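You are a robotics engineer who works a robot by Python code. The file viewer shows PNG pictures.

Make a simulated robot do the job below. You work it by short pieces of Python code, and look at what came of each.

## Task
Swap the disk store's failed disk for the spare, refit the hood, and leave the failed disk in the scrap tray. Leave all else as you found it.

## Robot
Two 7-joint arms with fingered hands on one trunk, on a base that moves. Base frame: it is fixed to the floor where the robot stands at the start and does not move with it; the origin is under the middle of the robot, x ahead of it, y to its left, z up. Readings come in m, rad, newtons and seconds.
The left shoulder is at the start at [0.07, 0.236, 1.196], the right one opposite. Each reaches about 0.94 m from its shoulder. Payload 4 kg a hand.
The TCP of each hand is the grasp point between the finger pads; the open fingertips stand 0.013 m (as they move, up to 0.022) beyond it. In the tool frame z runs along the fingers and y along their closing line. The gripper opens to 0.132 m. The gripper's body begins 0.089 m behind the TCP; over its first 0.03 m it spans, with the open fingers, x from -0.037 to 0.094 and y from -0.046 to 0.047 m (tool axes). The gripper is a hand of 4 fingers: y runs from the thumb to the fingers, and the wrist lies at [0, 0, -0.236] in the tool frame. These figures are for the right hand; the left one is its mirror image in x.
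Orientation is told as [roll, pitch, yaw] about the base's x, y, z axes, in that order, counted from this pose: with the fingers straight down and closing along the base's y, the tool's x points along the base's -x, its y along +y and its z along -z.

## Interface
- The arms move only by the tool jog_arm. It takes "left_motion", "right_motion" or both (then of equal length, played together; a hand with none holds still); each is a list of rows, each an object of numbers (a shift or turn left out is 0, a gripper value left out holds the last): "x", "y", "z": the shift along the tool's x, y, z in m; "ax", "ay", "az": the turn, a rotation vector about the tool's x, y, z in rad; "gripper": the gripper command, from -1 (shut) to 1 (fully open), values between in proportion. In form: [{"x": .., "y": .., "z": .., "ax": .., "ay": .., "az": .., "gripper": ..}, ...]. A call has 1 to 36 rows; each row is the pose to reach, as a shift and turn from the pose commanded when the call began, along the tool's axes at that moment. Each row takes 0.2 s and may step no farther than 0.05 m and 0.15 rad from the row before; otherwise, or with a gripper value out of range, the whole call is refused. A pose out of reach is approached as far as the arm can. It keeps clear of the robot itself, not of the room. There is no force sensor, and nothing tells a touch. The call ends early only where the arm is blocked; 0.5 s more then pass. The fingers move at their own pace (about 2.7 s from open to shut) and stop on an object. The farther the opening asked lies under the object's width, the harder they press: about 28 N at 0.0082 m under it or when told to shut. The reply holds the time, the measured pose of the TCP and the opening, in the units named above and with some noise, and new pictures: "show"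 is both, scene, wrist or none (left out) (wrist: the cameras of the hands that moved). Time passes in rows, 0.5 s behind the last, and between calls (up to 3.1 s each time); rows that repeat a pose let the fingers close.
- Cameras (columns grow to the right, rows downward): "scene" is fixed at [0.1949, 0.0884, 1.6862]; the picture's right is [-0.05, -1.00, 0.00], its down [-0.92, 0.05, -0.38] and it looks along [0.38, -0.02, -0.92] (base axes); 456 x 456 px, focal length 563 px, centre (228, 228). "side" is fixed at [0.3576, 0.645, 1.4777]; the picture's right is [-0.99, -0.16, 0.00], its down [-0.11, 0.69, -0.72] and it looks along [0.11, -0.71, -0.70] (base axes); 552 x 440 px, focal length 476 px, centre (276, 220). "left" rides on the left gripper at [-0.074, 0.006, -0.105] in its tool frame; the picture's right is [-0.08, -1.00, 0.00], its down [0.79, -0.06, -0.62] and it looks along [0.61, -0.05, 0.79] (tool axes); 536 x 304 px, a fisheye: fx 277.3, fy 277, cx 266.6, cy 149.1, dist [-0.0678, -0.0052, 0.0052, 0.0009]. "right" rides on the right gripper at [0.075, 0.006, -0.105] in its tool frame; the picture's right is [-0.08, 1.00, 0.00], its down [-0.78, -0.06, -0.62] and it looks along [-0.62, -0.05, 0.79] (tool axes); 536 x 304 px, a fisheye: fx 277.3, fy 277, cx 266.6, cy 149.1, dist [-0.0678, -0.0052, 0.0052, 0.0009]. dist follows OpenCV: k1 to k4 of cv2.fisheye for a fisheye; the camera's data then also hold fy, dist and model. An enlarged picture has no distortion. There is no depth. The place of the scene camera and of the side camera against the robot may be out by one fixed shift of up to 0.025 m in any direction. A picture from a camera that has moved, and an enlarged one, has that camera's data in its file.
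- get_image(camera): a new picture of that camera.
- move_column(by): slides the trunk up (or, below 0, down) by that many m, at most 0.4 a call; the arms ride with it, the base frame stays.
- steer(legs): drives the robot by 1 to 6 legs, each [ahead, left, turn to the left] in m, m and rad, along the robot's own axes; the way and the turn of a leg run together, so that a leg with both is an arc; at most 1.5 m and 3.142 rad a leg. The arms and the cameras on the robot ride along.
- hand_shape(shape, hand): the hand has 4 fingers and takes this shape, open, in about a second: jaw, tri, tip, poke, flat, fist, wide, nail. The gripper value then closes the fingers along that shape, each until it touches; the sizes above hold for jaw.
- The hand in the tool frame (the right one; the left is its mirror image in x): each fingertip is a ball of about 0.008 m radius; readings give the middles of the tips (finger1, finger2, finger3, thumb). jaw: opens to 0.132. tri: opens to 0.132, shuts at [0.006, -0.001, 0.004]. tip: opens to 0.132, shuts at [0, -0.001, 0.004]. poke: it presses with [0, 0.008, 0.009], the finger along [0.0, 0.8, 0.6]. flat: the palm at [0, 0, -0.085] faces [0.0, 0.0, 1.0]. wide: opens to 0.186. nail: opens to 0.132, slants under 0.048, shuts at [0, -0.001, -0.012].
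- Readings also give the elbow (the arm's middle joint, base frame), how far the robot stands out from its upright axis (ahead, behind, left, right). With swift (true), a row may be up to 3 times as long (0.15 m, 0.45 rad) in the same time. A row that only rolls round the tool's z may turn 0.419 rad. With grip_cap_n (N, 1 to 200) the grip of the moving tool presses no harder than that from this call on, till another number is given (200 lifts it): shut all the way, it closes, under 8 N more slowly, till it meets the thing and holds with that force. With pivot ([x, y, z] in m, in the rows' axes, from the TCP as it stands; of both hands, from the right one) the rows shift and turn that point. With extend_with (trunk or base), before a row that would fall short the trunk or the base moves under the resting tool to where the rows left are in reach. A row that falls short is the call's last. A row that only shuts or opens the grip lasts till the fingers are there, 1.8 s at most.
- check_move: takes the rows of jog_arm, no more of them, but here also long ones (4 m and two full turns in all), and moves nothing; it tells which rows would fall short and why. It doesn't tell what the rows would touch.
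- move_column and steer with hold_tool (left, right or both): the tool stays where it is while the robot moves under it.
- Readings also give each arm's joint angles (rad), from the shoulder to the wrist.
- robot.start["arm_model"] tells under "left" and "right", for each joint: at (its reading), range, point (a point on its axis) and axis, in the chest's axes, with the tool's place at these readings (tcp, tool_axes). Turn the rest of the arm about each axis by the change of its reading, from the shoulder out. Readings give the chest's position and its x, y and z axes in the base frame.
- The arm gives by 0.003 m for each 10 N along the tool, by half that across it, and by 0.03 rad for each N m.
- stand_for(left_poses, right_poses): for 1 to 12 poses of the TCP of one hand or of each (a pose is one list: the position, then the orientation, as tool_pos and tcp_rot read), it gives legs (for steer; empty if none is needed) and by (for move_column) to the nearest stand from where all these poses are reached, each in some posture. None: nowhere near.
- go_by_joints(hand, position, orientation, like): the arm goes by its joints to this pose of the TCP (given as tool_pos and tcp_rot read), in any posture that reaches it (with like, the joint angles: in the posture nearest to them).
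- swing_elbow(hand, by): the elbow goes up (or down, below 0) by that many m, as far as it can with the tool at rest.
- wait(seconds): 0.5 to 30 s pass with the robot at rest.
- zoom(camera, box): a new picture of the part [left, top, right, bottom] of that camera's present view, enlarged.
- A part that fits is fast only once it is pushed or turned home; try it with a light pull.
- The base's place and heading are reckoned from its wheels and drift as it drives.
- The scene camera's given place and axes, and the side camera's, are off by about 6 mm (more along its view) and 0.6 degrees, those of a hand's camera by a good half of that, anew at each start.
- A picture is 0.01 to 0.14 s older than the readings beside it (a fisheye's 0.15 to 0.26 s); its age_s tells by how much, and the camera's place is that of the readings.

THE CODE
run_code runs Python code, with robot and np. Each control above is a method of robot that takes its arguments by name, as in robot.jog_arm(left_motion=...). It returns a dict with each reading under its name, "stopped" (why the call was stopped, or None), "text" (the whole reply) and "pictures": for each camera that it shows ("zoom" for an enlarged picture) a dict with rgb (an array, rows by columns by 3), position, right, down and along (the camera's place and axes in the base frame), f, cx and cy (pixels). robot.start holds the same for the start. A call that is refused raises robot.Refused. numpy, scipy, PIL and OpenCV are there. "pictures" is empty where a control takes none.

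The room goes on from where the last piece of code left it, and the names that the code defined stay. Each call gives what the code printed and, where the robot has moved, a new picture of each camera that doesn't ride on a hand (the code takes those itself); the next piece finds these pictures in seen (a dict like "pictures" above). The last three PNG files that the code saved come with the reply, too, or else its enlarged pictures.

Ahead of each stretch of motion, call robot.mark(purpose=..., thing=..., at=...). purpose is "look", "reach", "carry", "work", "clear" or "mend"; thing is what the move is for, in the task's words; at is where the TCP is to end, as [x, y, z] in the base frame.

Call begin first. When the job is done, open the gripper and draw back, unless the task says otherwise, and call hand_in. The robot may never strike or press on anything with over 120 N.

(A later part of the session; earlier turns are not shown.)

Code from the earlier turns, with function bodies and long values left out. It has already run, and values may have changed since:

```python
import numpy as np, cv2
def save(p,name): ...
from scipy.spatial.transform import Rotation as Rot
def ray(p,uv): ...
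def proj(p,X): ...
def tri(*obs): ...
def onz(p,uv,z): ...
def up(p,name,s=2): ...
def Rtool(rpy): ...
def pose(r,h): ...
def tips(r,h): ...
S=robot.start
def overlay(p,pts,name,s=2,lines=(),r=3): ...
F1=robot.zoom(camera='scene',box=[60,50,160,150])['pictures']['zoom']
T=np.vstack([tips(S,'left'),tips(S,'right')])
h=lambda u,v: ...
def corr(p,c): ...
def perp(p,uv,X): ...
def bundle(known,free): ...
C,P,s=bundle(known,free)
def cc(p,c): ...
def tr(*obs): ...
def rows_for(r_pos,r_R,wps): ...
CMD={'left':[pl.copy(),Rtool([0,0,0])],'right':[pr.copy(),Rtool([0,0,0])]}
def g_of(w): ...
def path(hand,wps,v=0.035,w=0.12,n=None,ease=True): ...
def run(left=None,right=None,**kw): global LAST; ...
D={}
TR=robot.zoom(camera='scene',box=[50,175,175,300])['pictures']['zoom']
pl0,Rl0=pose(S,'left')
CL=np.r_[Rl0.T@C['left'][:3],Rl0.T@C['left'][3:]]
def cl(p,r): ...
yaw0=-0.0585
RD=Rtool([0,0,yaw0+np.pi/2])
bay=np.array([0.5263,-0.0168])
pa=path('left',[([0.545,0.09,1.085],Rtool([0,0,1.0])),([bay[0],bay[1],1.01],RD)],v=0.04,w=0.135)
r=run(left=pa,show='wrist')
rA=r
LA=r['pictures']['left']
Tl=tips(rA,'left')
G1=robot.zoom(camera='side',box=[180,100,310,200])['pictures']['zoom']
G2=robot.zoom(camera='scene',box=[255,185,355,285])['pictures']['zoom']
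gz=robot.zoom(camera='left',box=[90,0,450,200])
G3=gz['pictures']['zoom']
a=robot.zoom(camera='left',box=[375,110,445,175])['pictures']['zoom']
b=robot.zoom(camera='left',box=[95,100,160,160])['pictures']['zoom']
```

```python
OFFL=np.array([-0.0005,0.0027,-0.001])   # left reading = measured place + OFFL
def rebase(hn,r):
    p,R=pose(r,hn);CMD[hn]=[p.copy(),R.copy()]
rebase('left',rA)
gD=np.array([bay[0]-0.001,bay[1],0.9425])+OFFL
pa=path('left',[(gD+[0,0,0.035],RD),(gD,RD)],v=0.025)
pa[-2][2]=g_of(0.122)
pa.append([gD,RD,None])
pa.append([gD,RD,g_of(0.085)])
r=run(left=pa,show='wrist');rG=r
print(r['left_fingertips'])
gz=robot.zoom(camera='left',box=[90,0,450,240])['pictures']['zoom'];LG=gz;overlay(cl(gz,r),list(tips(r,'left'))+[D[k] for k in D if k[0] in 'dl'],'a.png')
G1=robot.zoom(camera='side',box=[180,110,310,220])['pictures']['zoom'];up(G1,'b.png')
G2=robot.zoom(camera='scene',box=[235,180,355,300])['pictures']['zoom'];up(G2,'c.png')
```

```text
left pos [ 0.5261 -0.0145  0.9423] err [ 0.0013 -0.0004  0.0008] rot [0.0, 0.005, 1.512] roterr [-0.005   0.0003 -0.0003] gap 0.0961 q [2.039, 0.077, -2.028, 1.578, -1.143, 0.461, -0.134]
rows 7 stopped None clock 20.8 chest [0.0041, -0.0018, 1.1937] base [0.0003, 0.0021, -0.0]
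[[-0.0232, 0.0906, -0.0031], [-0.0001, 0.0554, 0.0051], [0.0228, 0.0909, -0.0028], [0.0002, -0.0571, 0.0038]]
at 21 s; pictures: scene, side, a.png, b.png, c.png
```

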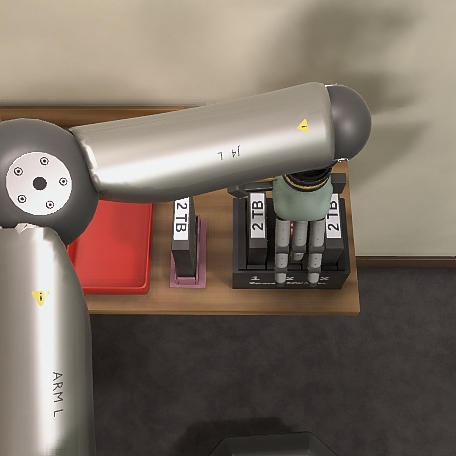

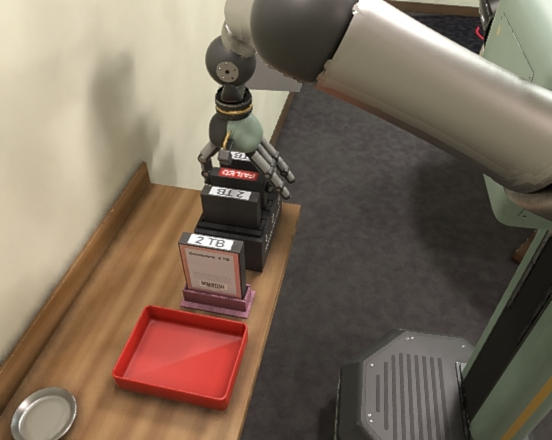

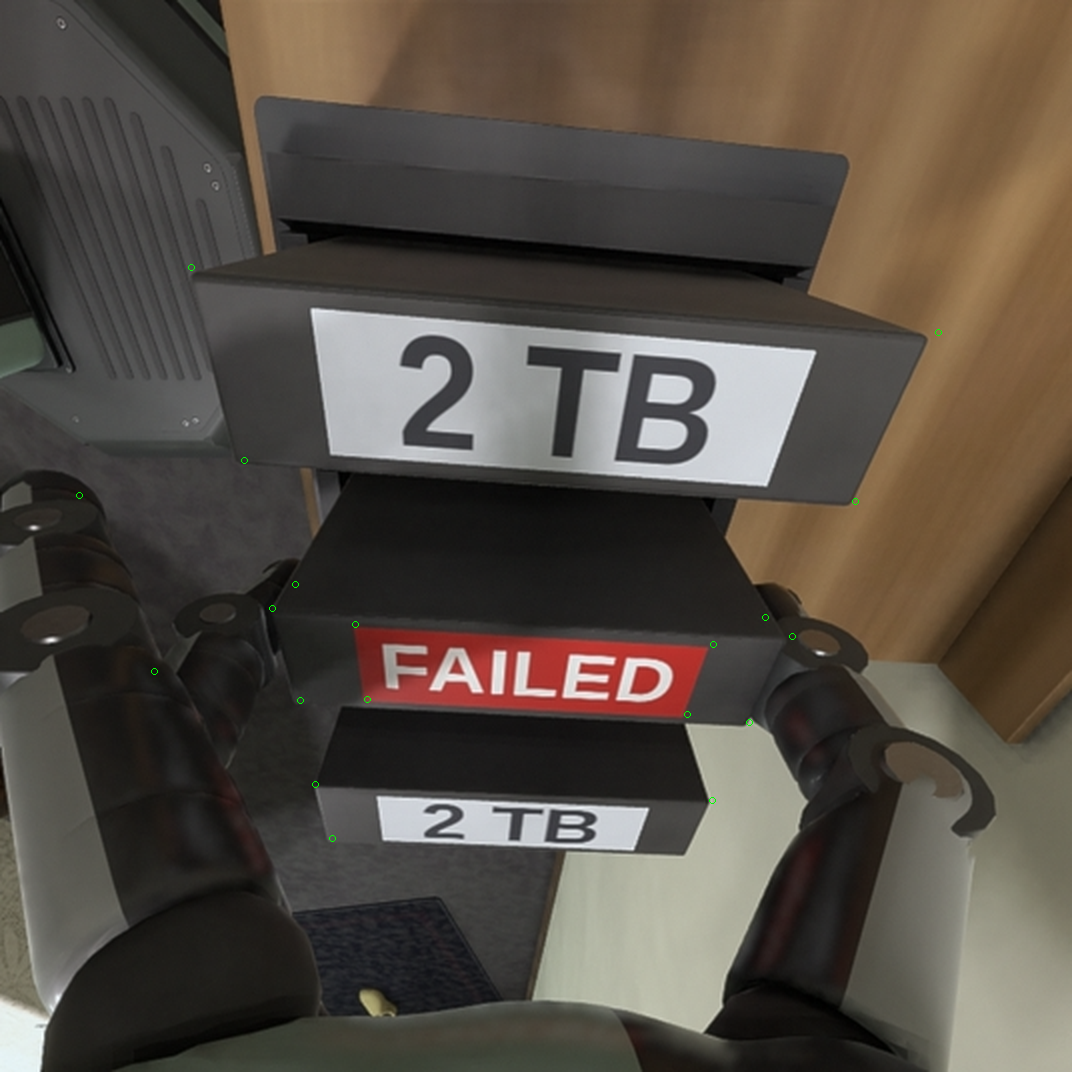

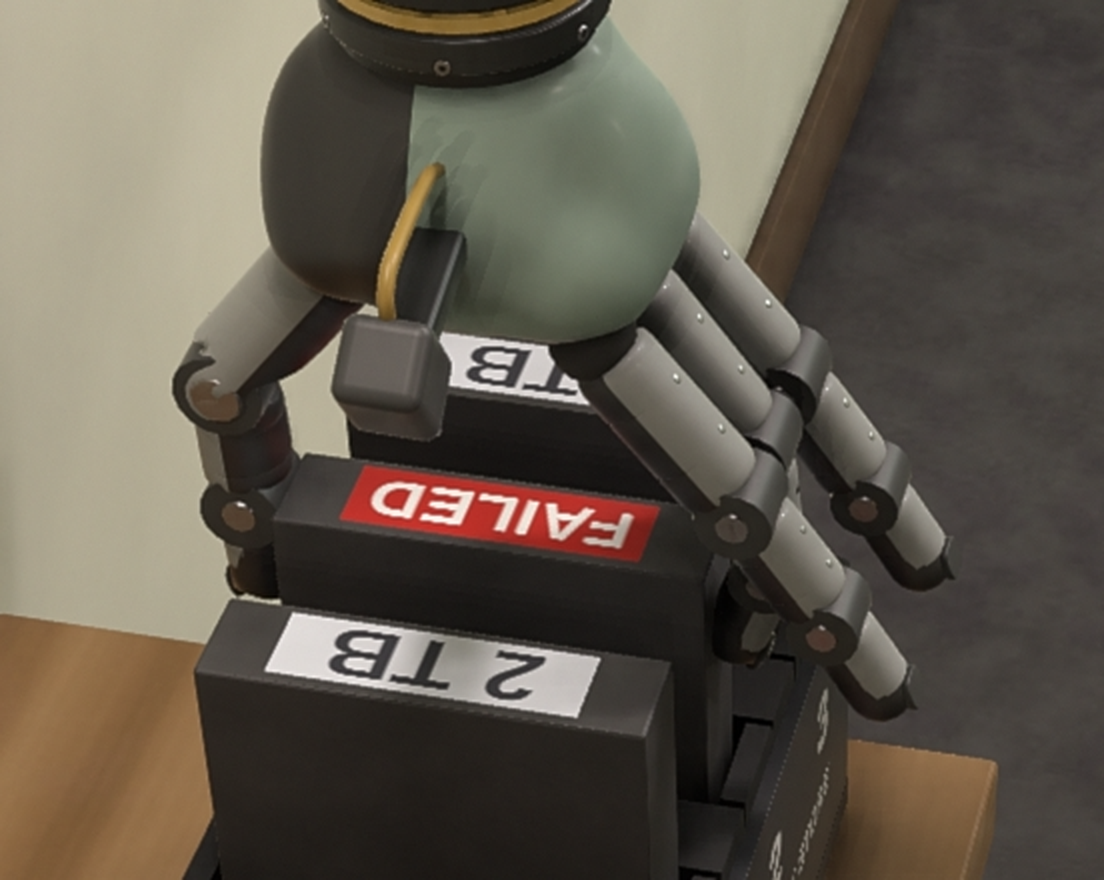

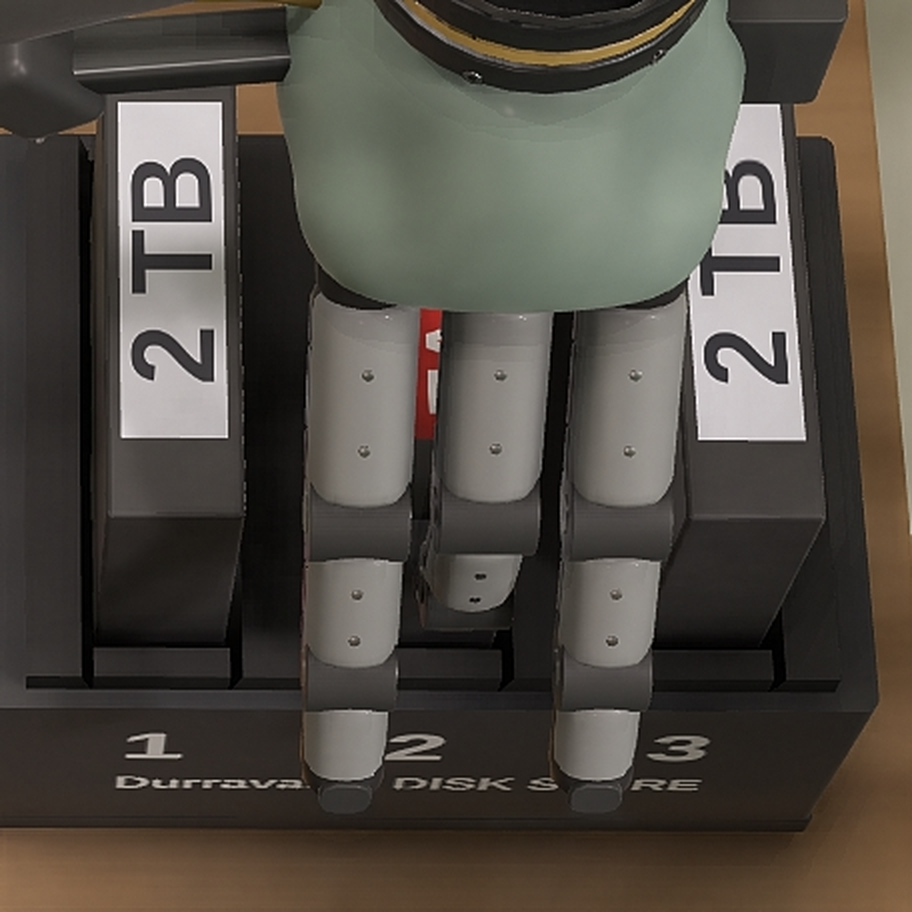

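```python
robot.mark(purpose='work',thing='failed disk',at=list(gD+[0,0,0.115]))
pa=[[gD+[0,0,d],RD,None] for d in(0.003,0.008,0.015,0.025)]
r=run(left=pa)
print(r['left_fingertips'])
gz=robot.zoom(camera='left',box=[90,0,450,240])['pictures']['zoom'];overlay(cl(gz,r),[D[k] for k in D if k[:2] in('d1','d3')],'a.png')
G1=robot.zoom(camera='side',box=[170,110,310,290])['pictures']['zoom'];overlay(cc(G1,'side'),[D[k] for k in D if k[:2] in('d1','d3','bo')],'b.png')
```

```text
left pos [ 0.5244 -0.0146  0.966 ] err [-0.0004 -0.0005 -0.0005] rot [-0.001, 0.005, 1.512] roterr [-0.0051 -0.0007 -0.0003] gap 0.0985 q [2.079, 0.086, -2.004, 1.583, -1.173, 0.496, -0.14]
rows 4 stopped None clock 22.1 chest [0.0049, -0.0016, 1.194] base [0.0003, 0.0021, -0.0]
[[-0.0231, 0.0783, 0.0043], [-0.0001, 0.0554, 0.0051], [0.0225, 0.0769, 0.0034], [-0.0003, -0.058, 0.0044]]
at 22 s; pictures: scene, side, a.png, b.png
```

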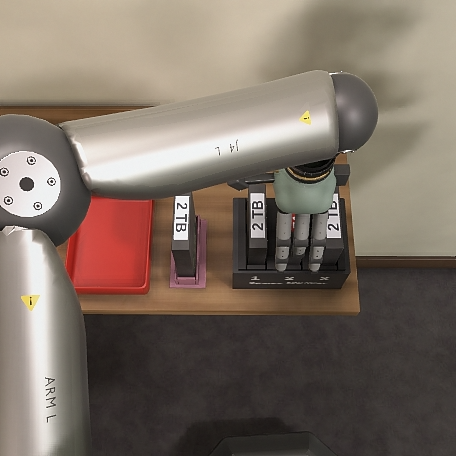

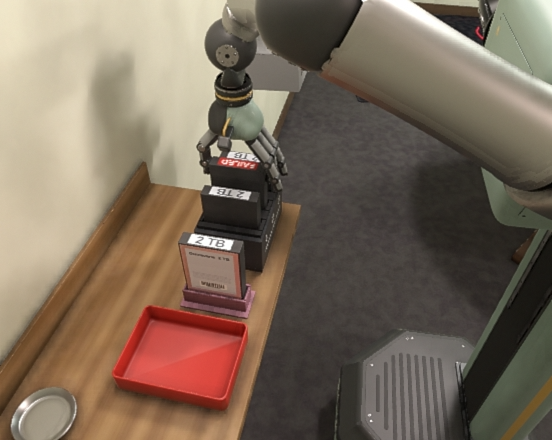

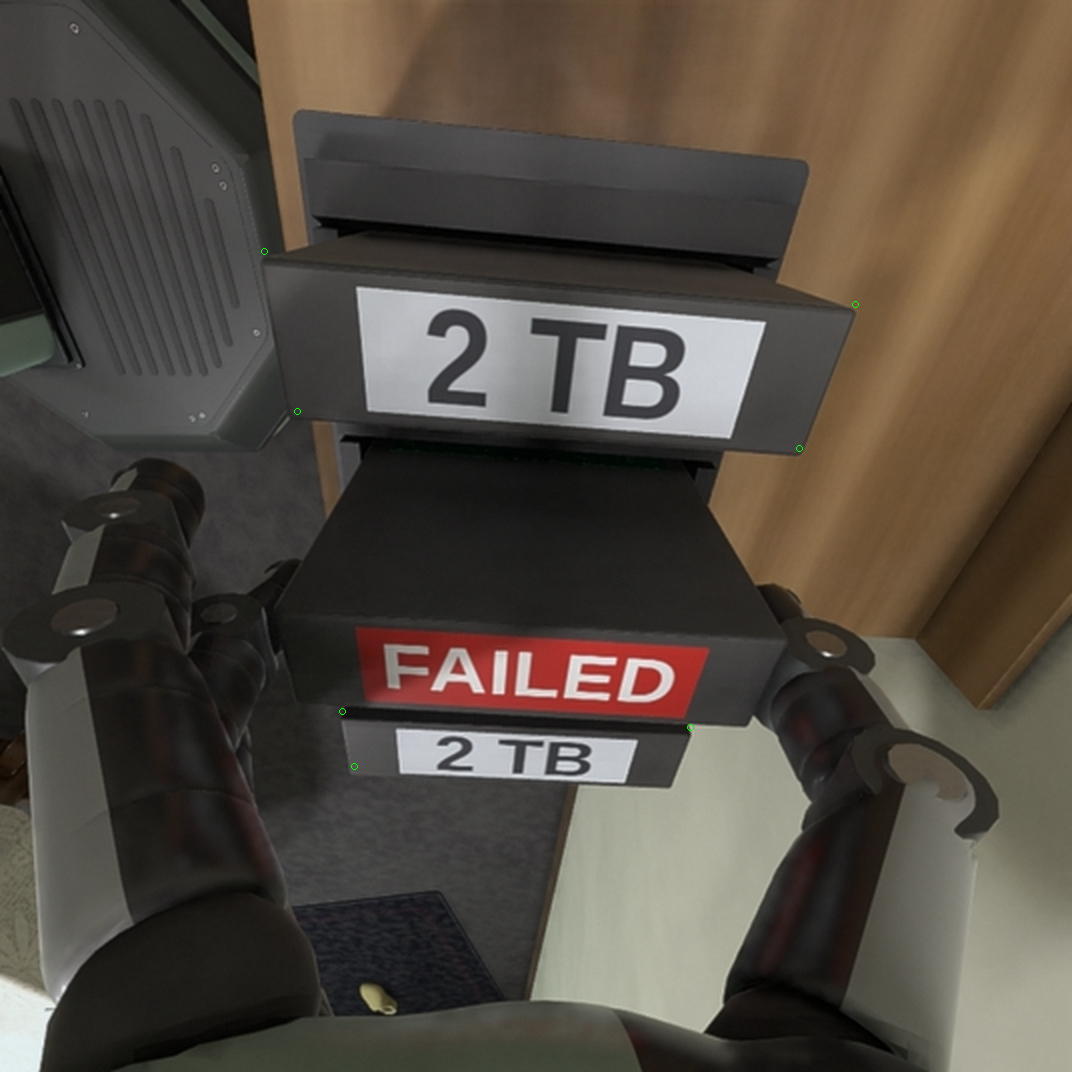

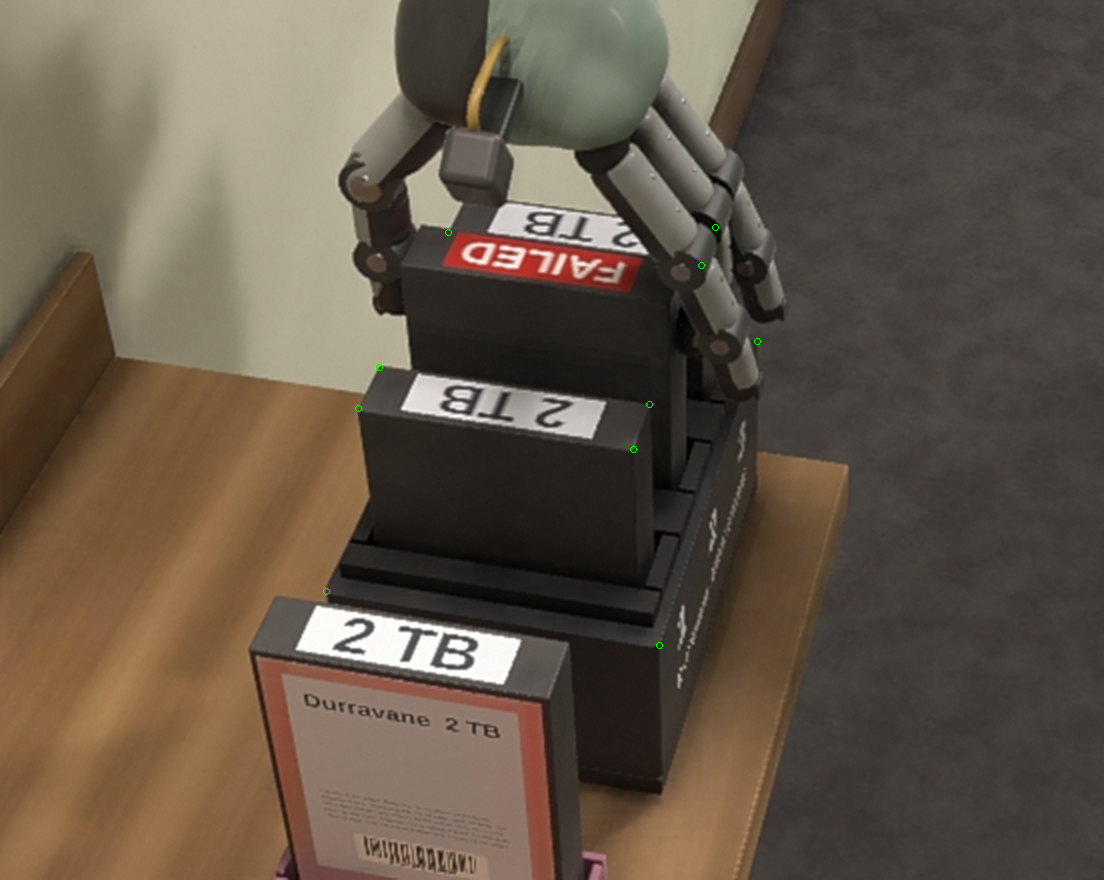

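```python
robot.mark(purpose='carry',thing='failed disk',at=[0.52,0.277,0.84])
pa=path('left',[(gD+[0,0,0.175],RD)],v=0.03)
r=run(left=pa);rU=r
print(r['left_fingertips'])
gz=robot.zoom(camera='left',box=[90,0,450,240])['pictures']['zoom'];LU=gz;overlay(cl(gz,r),[D[k] for k in D if k[:2] in('d1','d3')],'a.png')
G1=robot.zoom(camera='side',box=[160,40,320,260])['pictures']['zoom'];up(G1,'b.png')
G2=robot.zoom(camera='scene',box=[235,170,365,300])['pictures']['zoom'];up(G2,'c.png')
```

```text
left pos [ 0.5252 -0.0148  1.1171] err [ 0.0004 -0.0007  0.0006] rot [-0.001, 0.005, 1.512] roterr [-0.0051 -0.0007 -0.0003] gap 0.0985 q [2.393, 0.028, -2.056, 1.445, -1.236, 0.866, -0.265]
rows 8 stopped None clock 24.2 chest [0.0051, -0.0021, 1.1949] base [0.0003, 0.0021, -0.0]
[[-0.0231, 0.0783, 0.0043], [-0.0001, 0.0554, 0.0051], [0.0225, 0.0769, 0.0034], [-0.0003, -0.058, 0.0044]]
at 24 s; pictures: scene, side, a.png, b.png, c.png
```

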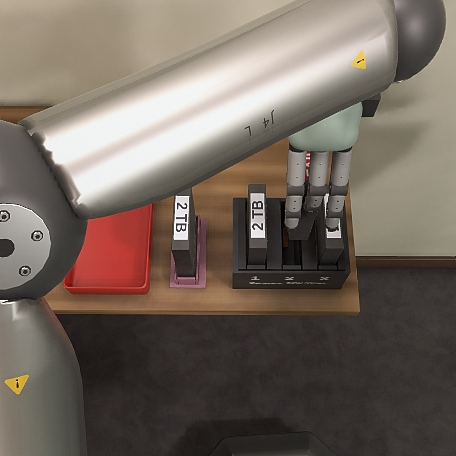

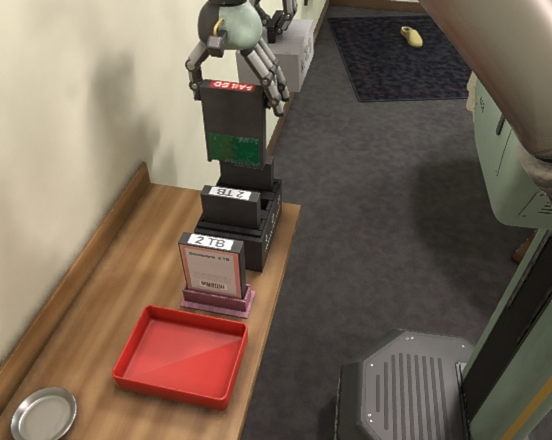

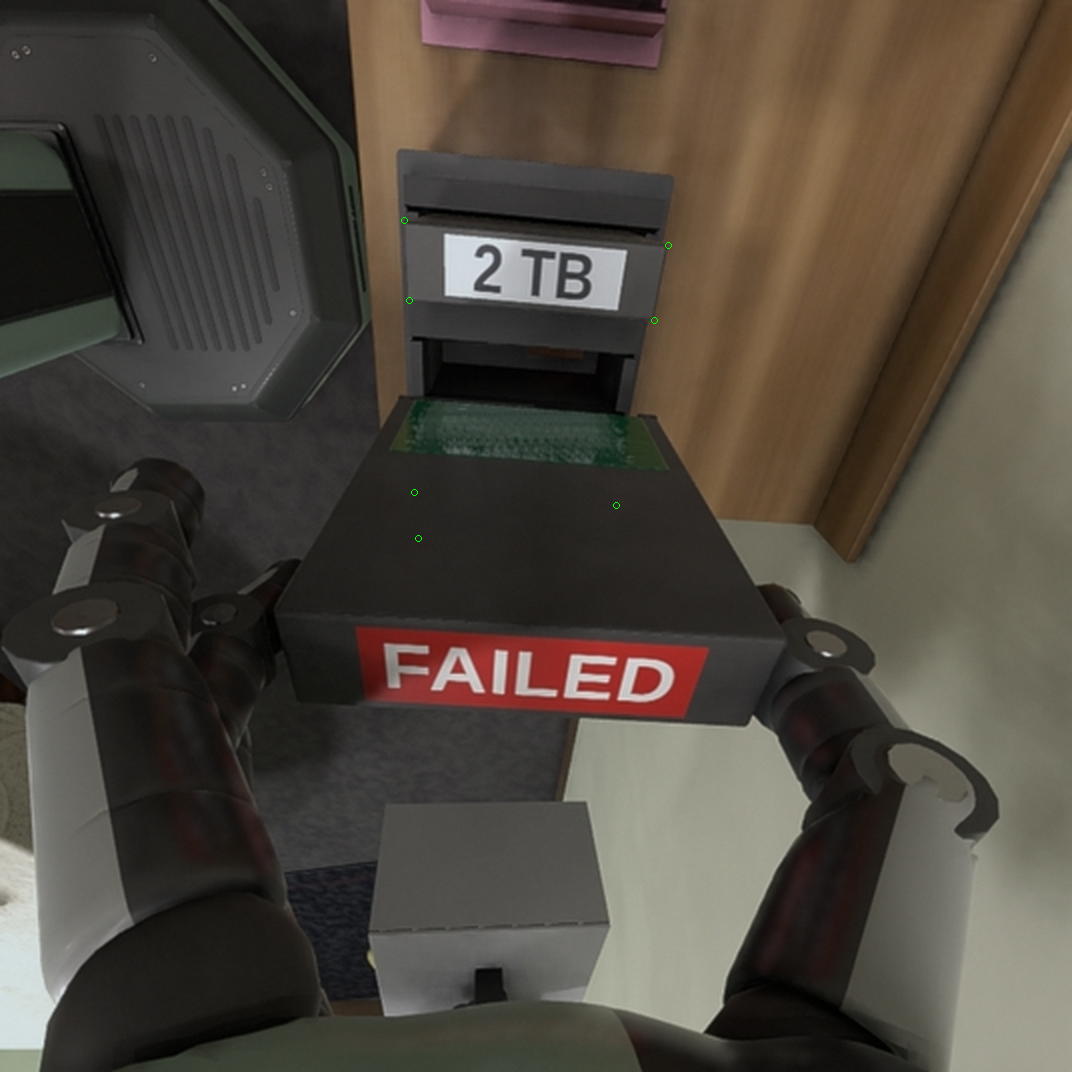

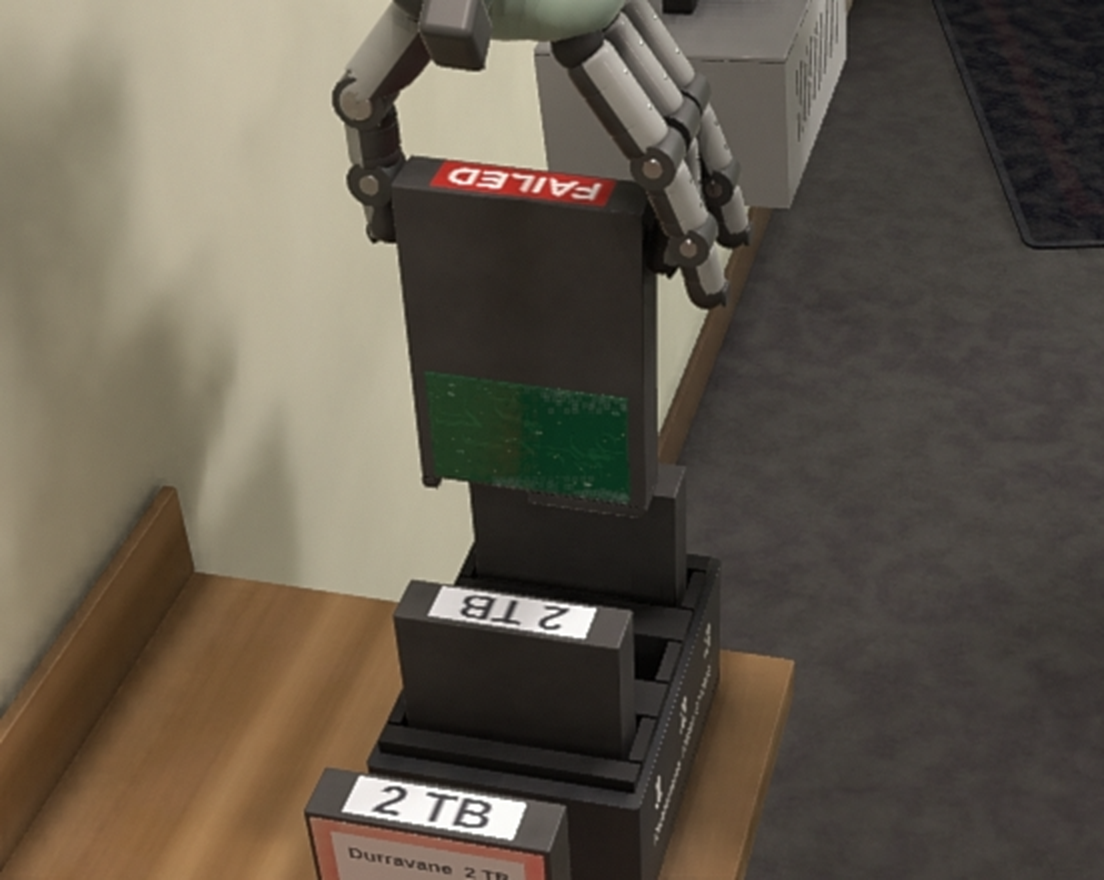

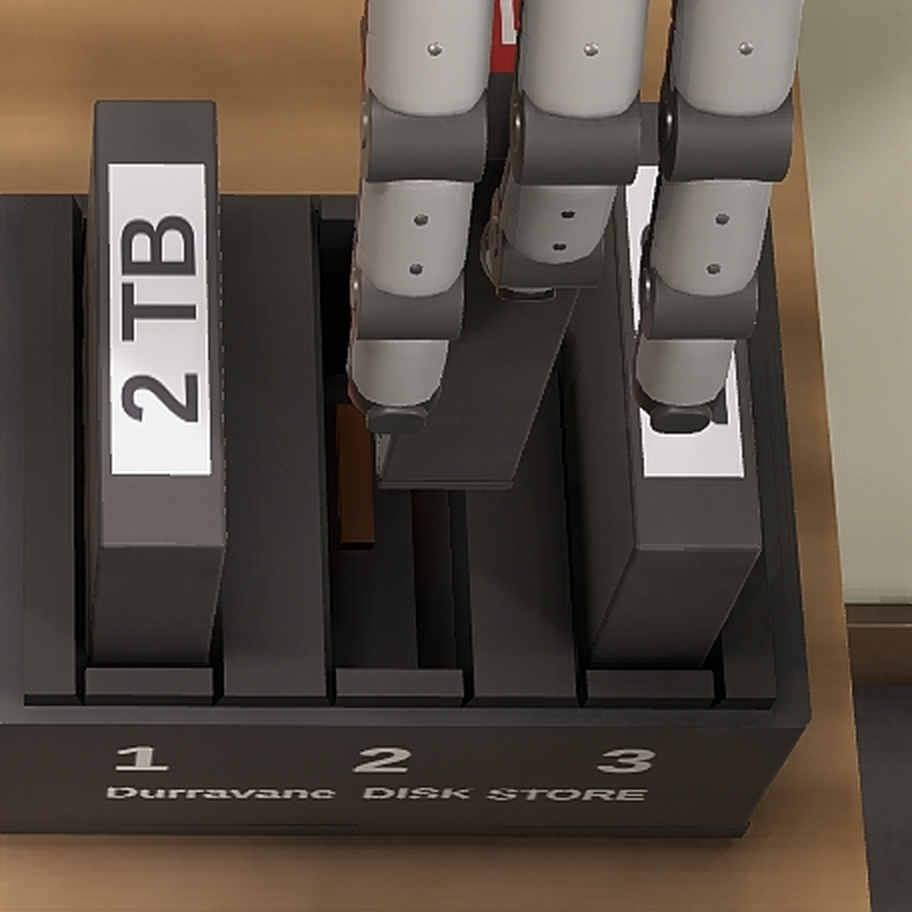

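```python
ex=np.array([np.cos(yaw0),np.sin(yaw0),0]);ey=np.array([-np.sin(yaw0),np.cos(yaw0),0]);ez=np.array([0,0,1.])
TC=np.array([0.5585,0.2769,0.0])
def Rtray(th):return Rot.from_euler('z',yaw0).as_matrix()@Rot.from_euler('y',-th).as_matrix()@Rtool([0,0,np.pi])
def tcp_for_tip(s,z,R,lat=-0.003):
    return TC+s*ex+lat*ey+z*ez-R@np.array([0,-0.001,0.005])+OFFL
th=np.radians(32);RT=Rtray(th)
def tip_sz(phi,sE=0.060,zf=0.804):
    return sE-0.124*np.sin(phi)+0.013*np.cos(phi), zf+0.124*np.cos(phi)+0.013*np.sin(phi)
s0,z0=tip_sz(th);print(s0,z0)
hov=tcp_for_tip(s0,0.95,RT)
wps=[([0.535,0.13,1.112],Rtool([0,0,2.25])),([0.55,0.255,1.06],Rtray(0.25)@Rot.from_rotvec([0,0,0.15]).as_matrix()),(hov,RT)]
pa=path('left',wps,v=0.035,w=0.12)
for p_,R_,_ in pa:
    cs=np.array([p_+R_@np.array([a,b,0.129]) for a in(-.013,.013) for b in(-.051,.051)]);print(p_,cs[:,2].min().round(3),cs[:,1].min().round(3))
fin=tcp_for_tip(*tip_sz(np.radians(77)),RT)
print(robot.check_move(left_motion=rows_for(*CMD['left'],pa+[[fin,RT]]))['text'])
```

```text
0.005314636485116131 0.9160469143584286
[ 0.5251 -0.0082  1.1165] 0.987 -0.023
[0.5261 0.0095 1.1164] 0.987 -0.007
[0.5275 0.0327 1.116 ] 0.987 0.011
[0.529  0.0555 1.1154] 0.986 0.028
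[0.5306 0.0779 1.1146] 0.986 0.046
[0.5324 0.0998 1.1137] 0.985 0.063
[0.5342 0.1212 1.1125] 0.984 0.081
[0.5361 0.1427 1.1108] 0.982 0.098
[0.5382 0.1656 1.1069] 0.977 0.118
[0.5405 0.1889 1.1007] 0.97 0.138
[0.5428 0.2111 1.0923] 0.961 0.158
[0.5453 0.2308 1.0821] 0.951 0.176
[0.548  0.2466 1.07  ] 0.939 0.192
[0.5507 0.2573 1.0558] 0.926 0.203
[0.5537 0.2656 1.0302] 0.903 0.211
[0.557  0.2719 0.994 ] 0.871 0.217
[0.5596 0.2749 0.9635] 0.845 0.219
[0.5604 0.2755 0.9532] 0.837 0.22
every row is in reach
left fingertips at the last pose, as now bent (base frame): [[0.477, 0.202, 0.831], [0.498, 0.224, 0.842], [0.516, 0.2, 0.856], [0.504, 0.336, 0.843]]
at 24 s; pictures: scene, side
```

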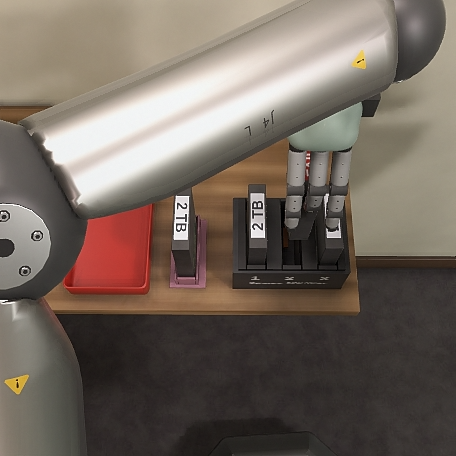

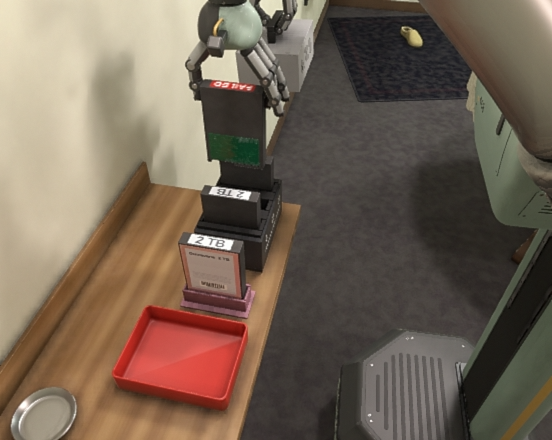

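```python
wps=[([0.535,0.14,1.117],Rtool([0,0,2.25])),([0.55,0.262,1.075],Rtray(0.25)@Rot.from_rotvec([0,0,0.15]).as_matrix()),(hov,RT)]
pa=path('left',wps,v=0.035,w=0.12)
r=run(left=pa);rT=r
print(r['left_fingertips'])
def diskbox(r,phi_extra=0):
    p,R=pose(r,'left');p=p-OFFL
    return np.array([p+R@np.array([a,b-0.001,c]) for a in(-.013,.013) for b in(-.0508,.0508) for c in(-0.018,0.129)])
G1=robot.zoom(camera='side',box=[90,200,290,420])['pictures']['zoom'];overlay(cc(G1,'side'),diskbox(r),'b.png')
G2=robot.zoom(camera='scene',box=[30,150,210,330])['pictures']['zoom'];overlay(cc(G2,'scene'),diskbox(r),'c.png')
gz=robot.zoom(camera='left',box=[90,0,450,240])['pictures']['zoom'];overlay(cl(gz,r),diskbox(r),'a.png')
BAYE=robot.zoom(camera='scene',box=[255,185,335,285])['pictures']['zoom'];BAYS=robot.zoom(camera='side',box=[190,145,290,245])['pictures']['zoom']
```

```text
left pos [0.5611 0.275  0.9525] err [ 0.0007 -0.0005 -0.0007] rot [0.002, 0.561, 3.084] roterr [-0.0018 -0.0024 -0.0002] gap 0.0985 q [2.136, 1.035, -2.149, 2.199, -1.054, -0.311, 1.023]
rows 18 stopped None clock 28.8 chest [0.0058, 0.001, 1.1934] base [0.0003, 0.0021, -0.0]
[[-0.0231, 0.0783, 0.0043], [0.0, 0.0541, 0.0049], [0.0225, 0.0769, 0.0034], [-0.0003, -0.058, 0.0044]]
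at 29 s; pictures: scene, side, b.png, c.png, a.png
```

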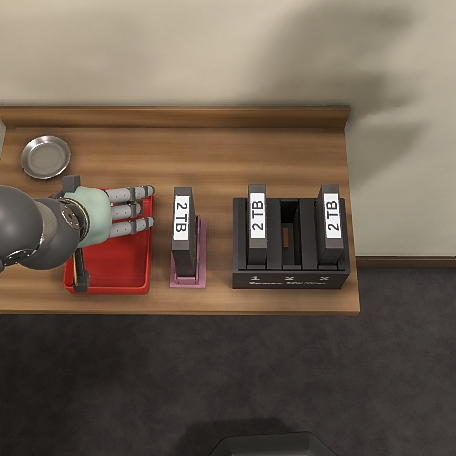

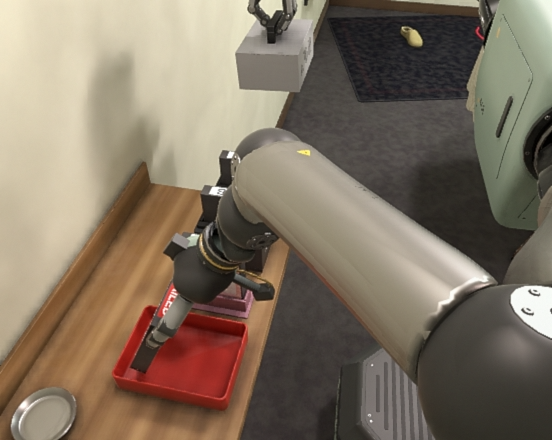

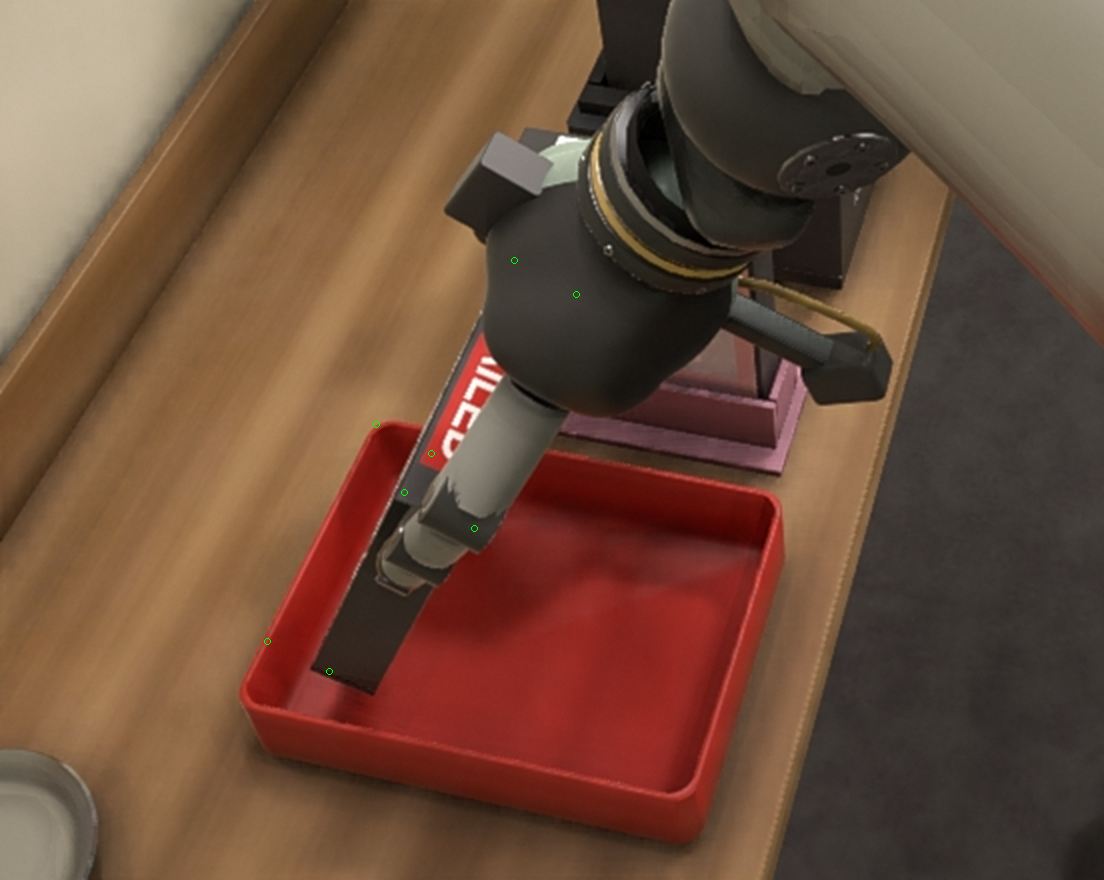

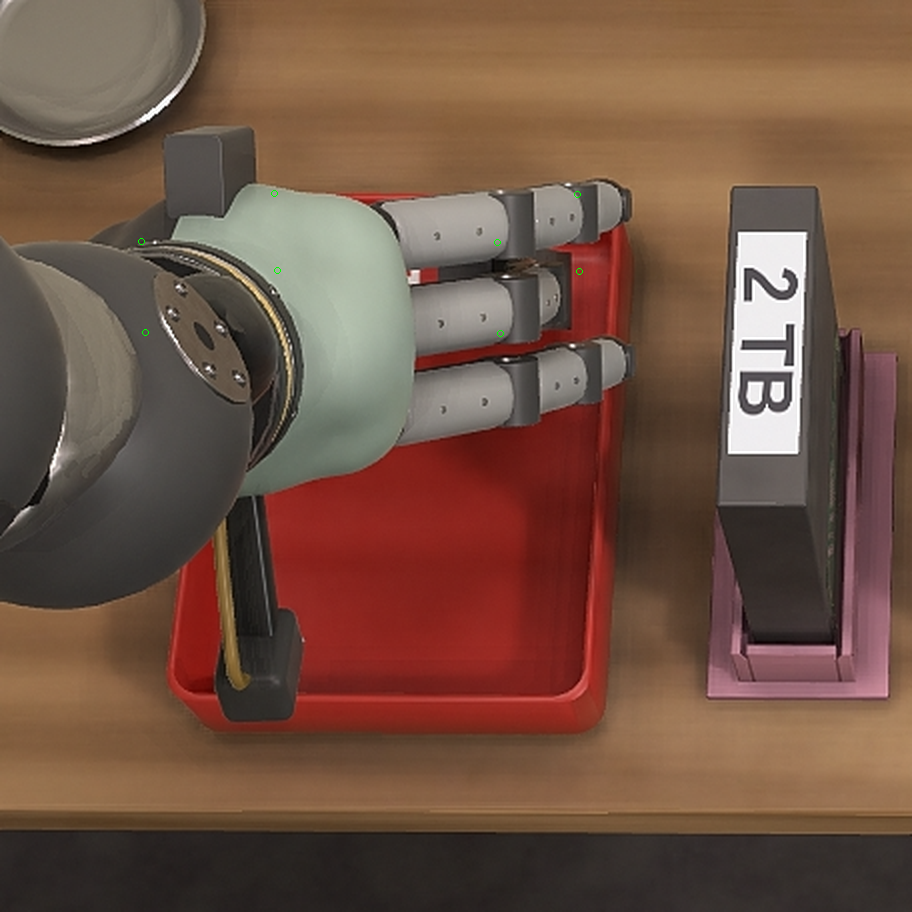

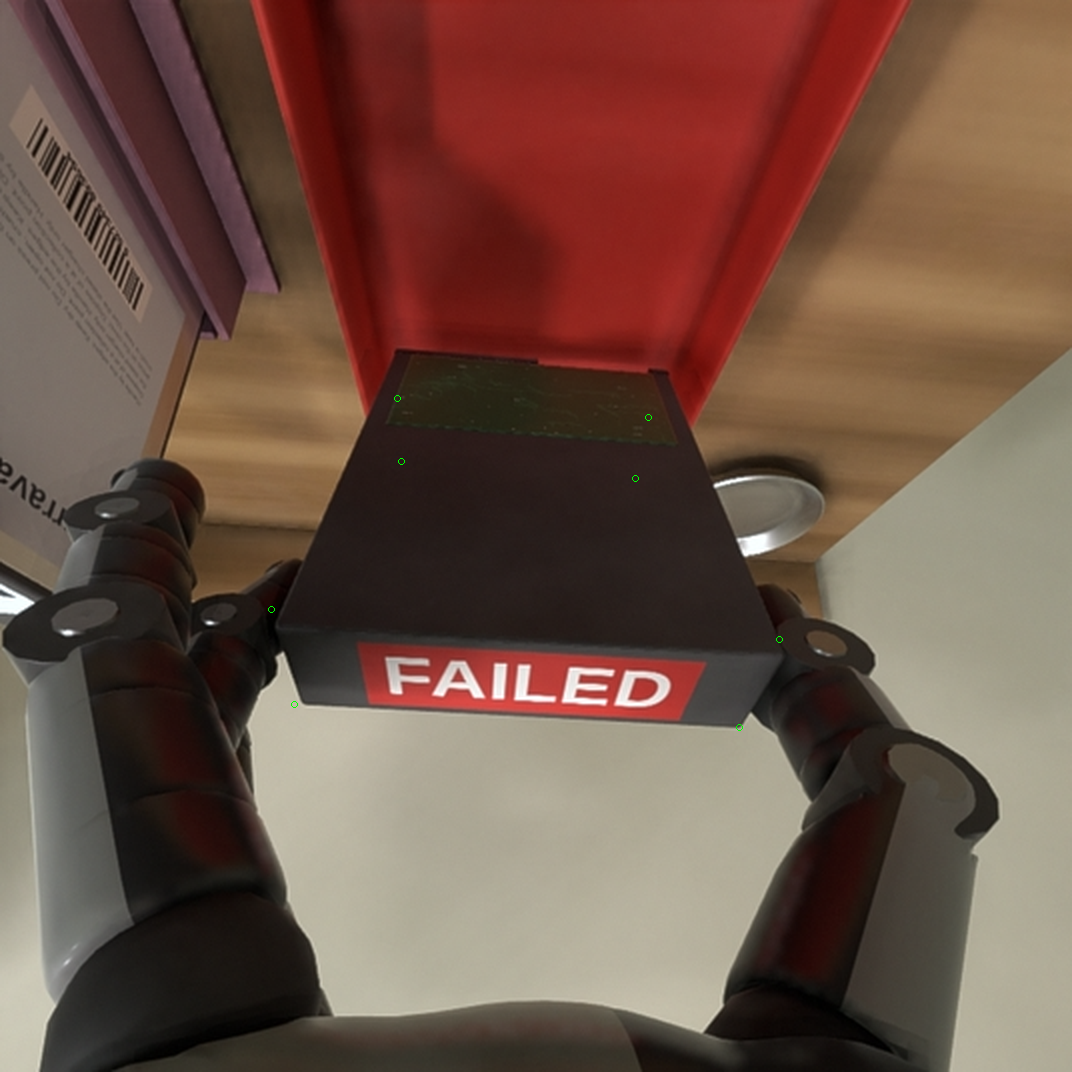

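```python
pa=[]
sT,zT=tip_sz(np.radians(23),0.057)
for f in(0.25,0.65,0.92):
    pa.append([tcp_for_tip(s0+(sT-s0)*min(1,f*1.15),0.95+(zT-0.95)*f,RT),RT,None])
for ph,sE in((24.5,0.057),(29,0.057),(36,0.058),(44,0.060),(53,0.062),(61,0.065),(68,0.067),(73,0.069),(75.5,0.070)):
    s_,z_=tip_sz(np.radians(ph),sE);pa.append([tcp_for_tip(s_,z_-0.0005,RT),RT,None])
r=run(left=pa);rT=r
print(r['left_fingertips'],tips(r,'left')-OFFL)
G1=robot.zoom(camera='side',box=[100,260,290,420])['pictures']['zoom'];up(G1,'b.png')
G2=robot.zoom(camera='scene',box=[30,160,210,340])['pictures']['zoom'];up(G2,'c.png')
gz=robot.zoom(camera='left',box=[90,0,450,240])['pictures']['zoom'];up(gz,'a.png')
```

```text
left pos [0.5101 0.2787 0.8514] err [0.0017 0.0002 0.001 ] rot [0.01, 0.573, 3.085] roterr [-0.0093 -0.014  -0.0035] gap 0.0978 q [1.843, 1.147, -2.157, 2.29, -0.885, -0.607, 0.895]
rows 12 stopped None clock 31.7 chest [0.0028, 0.0009, 1.1901] base [0.0003, 0.0021, -0.0]
[[-0.0231, 0.0783, 0.0043], [0.0, 0.0541, 0.0049], [0.0225, 0.0769, 0.0034], [-0.0003, -0.058, 0.0044]] [[0.4887 0.1988 0.8369]
 [0.5099 0.2218 0.8487]
 [0.5265 0.198  0.8624]
 [0.5163 0.3337 0.8481]]
at 32 s; pictures: scene, side, b.png, c.png, a.png
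```

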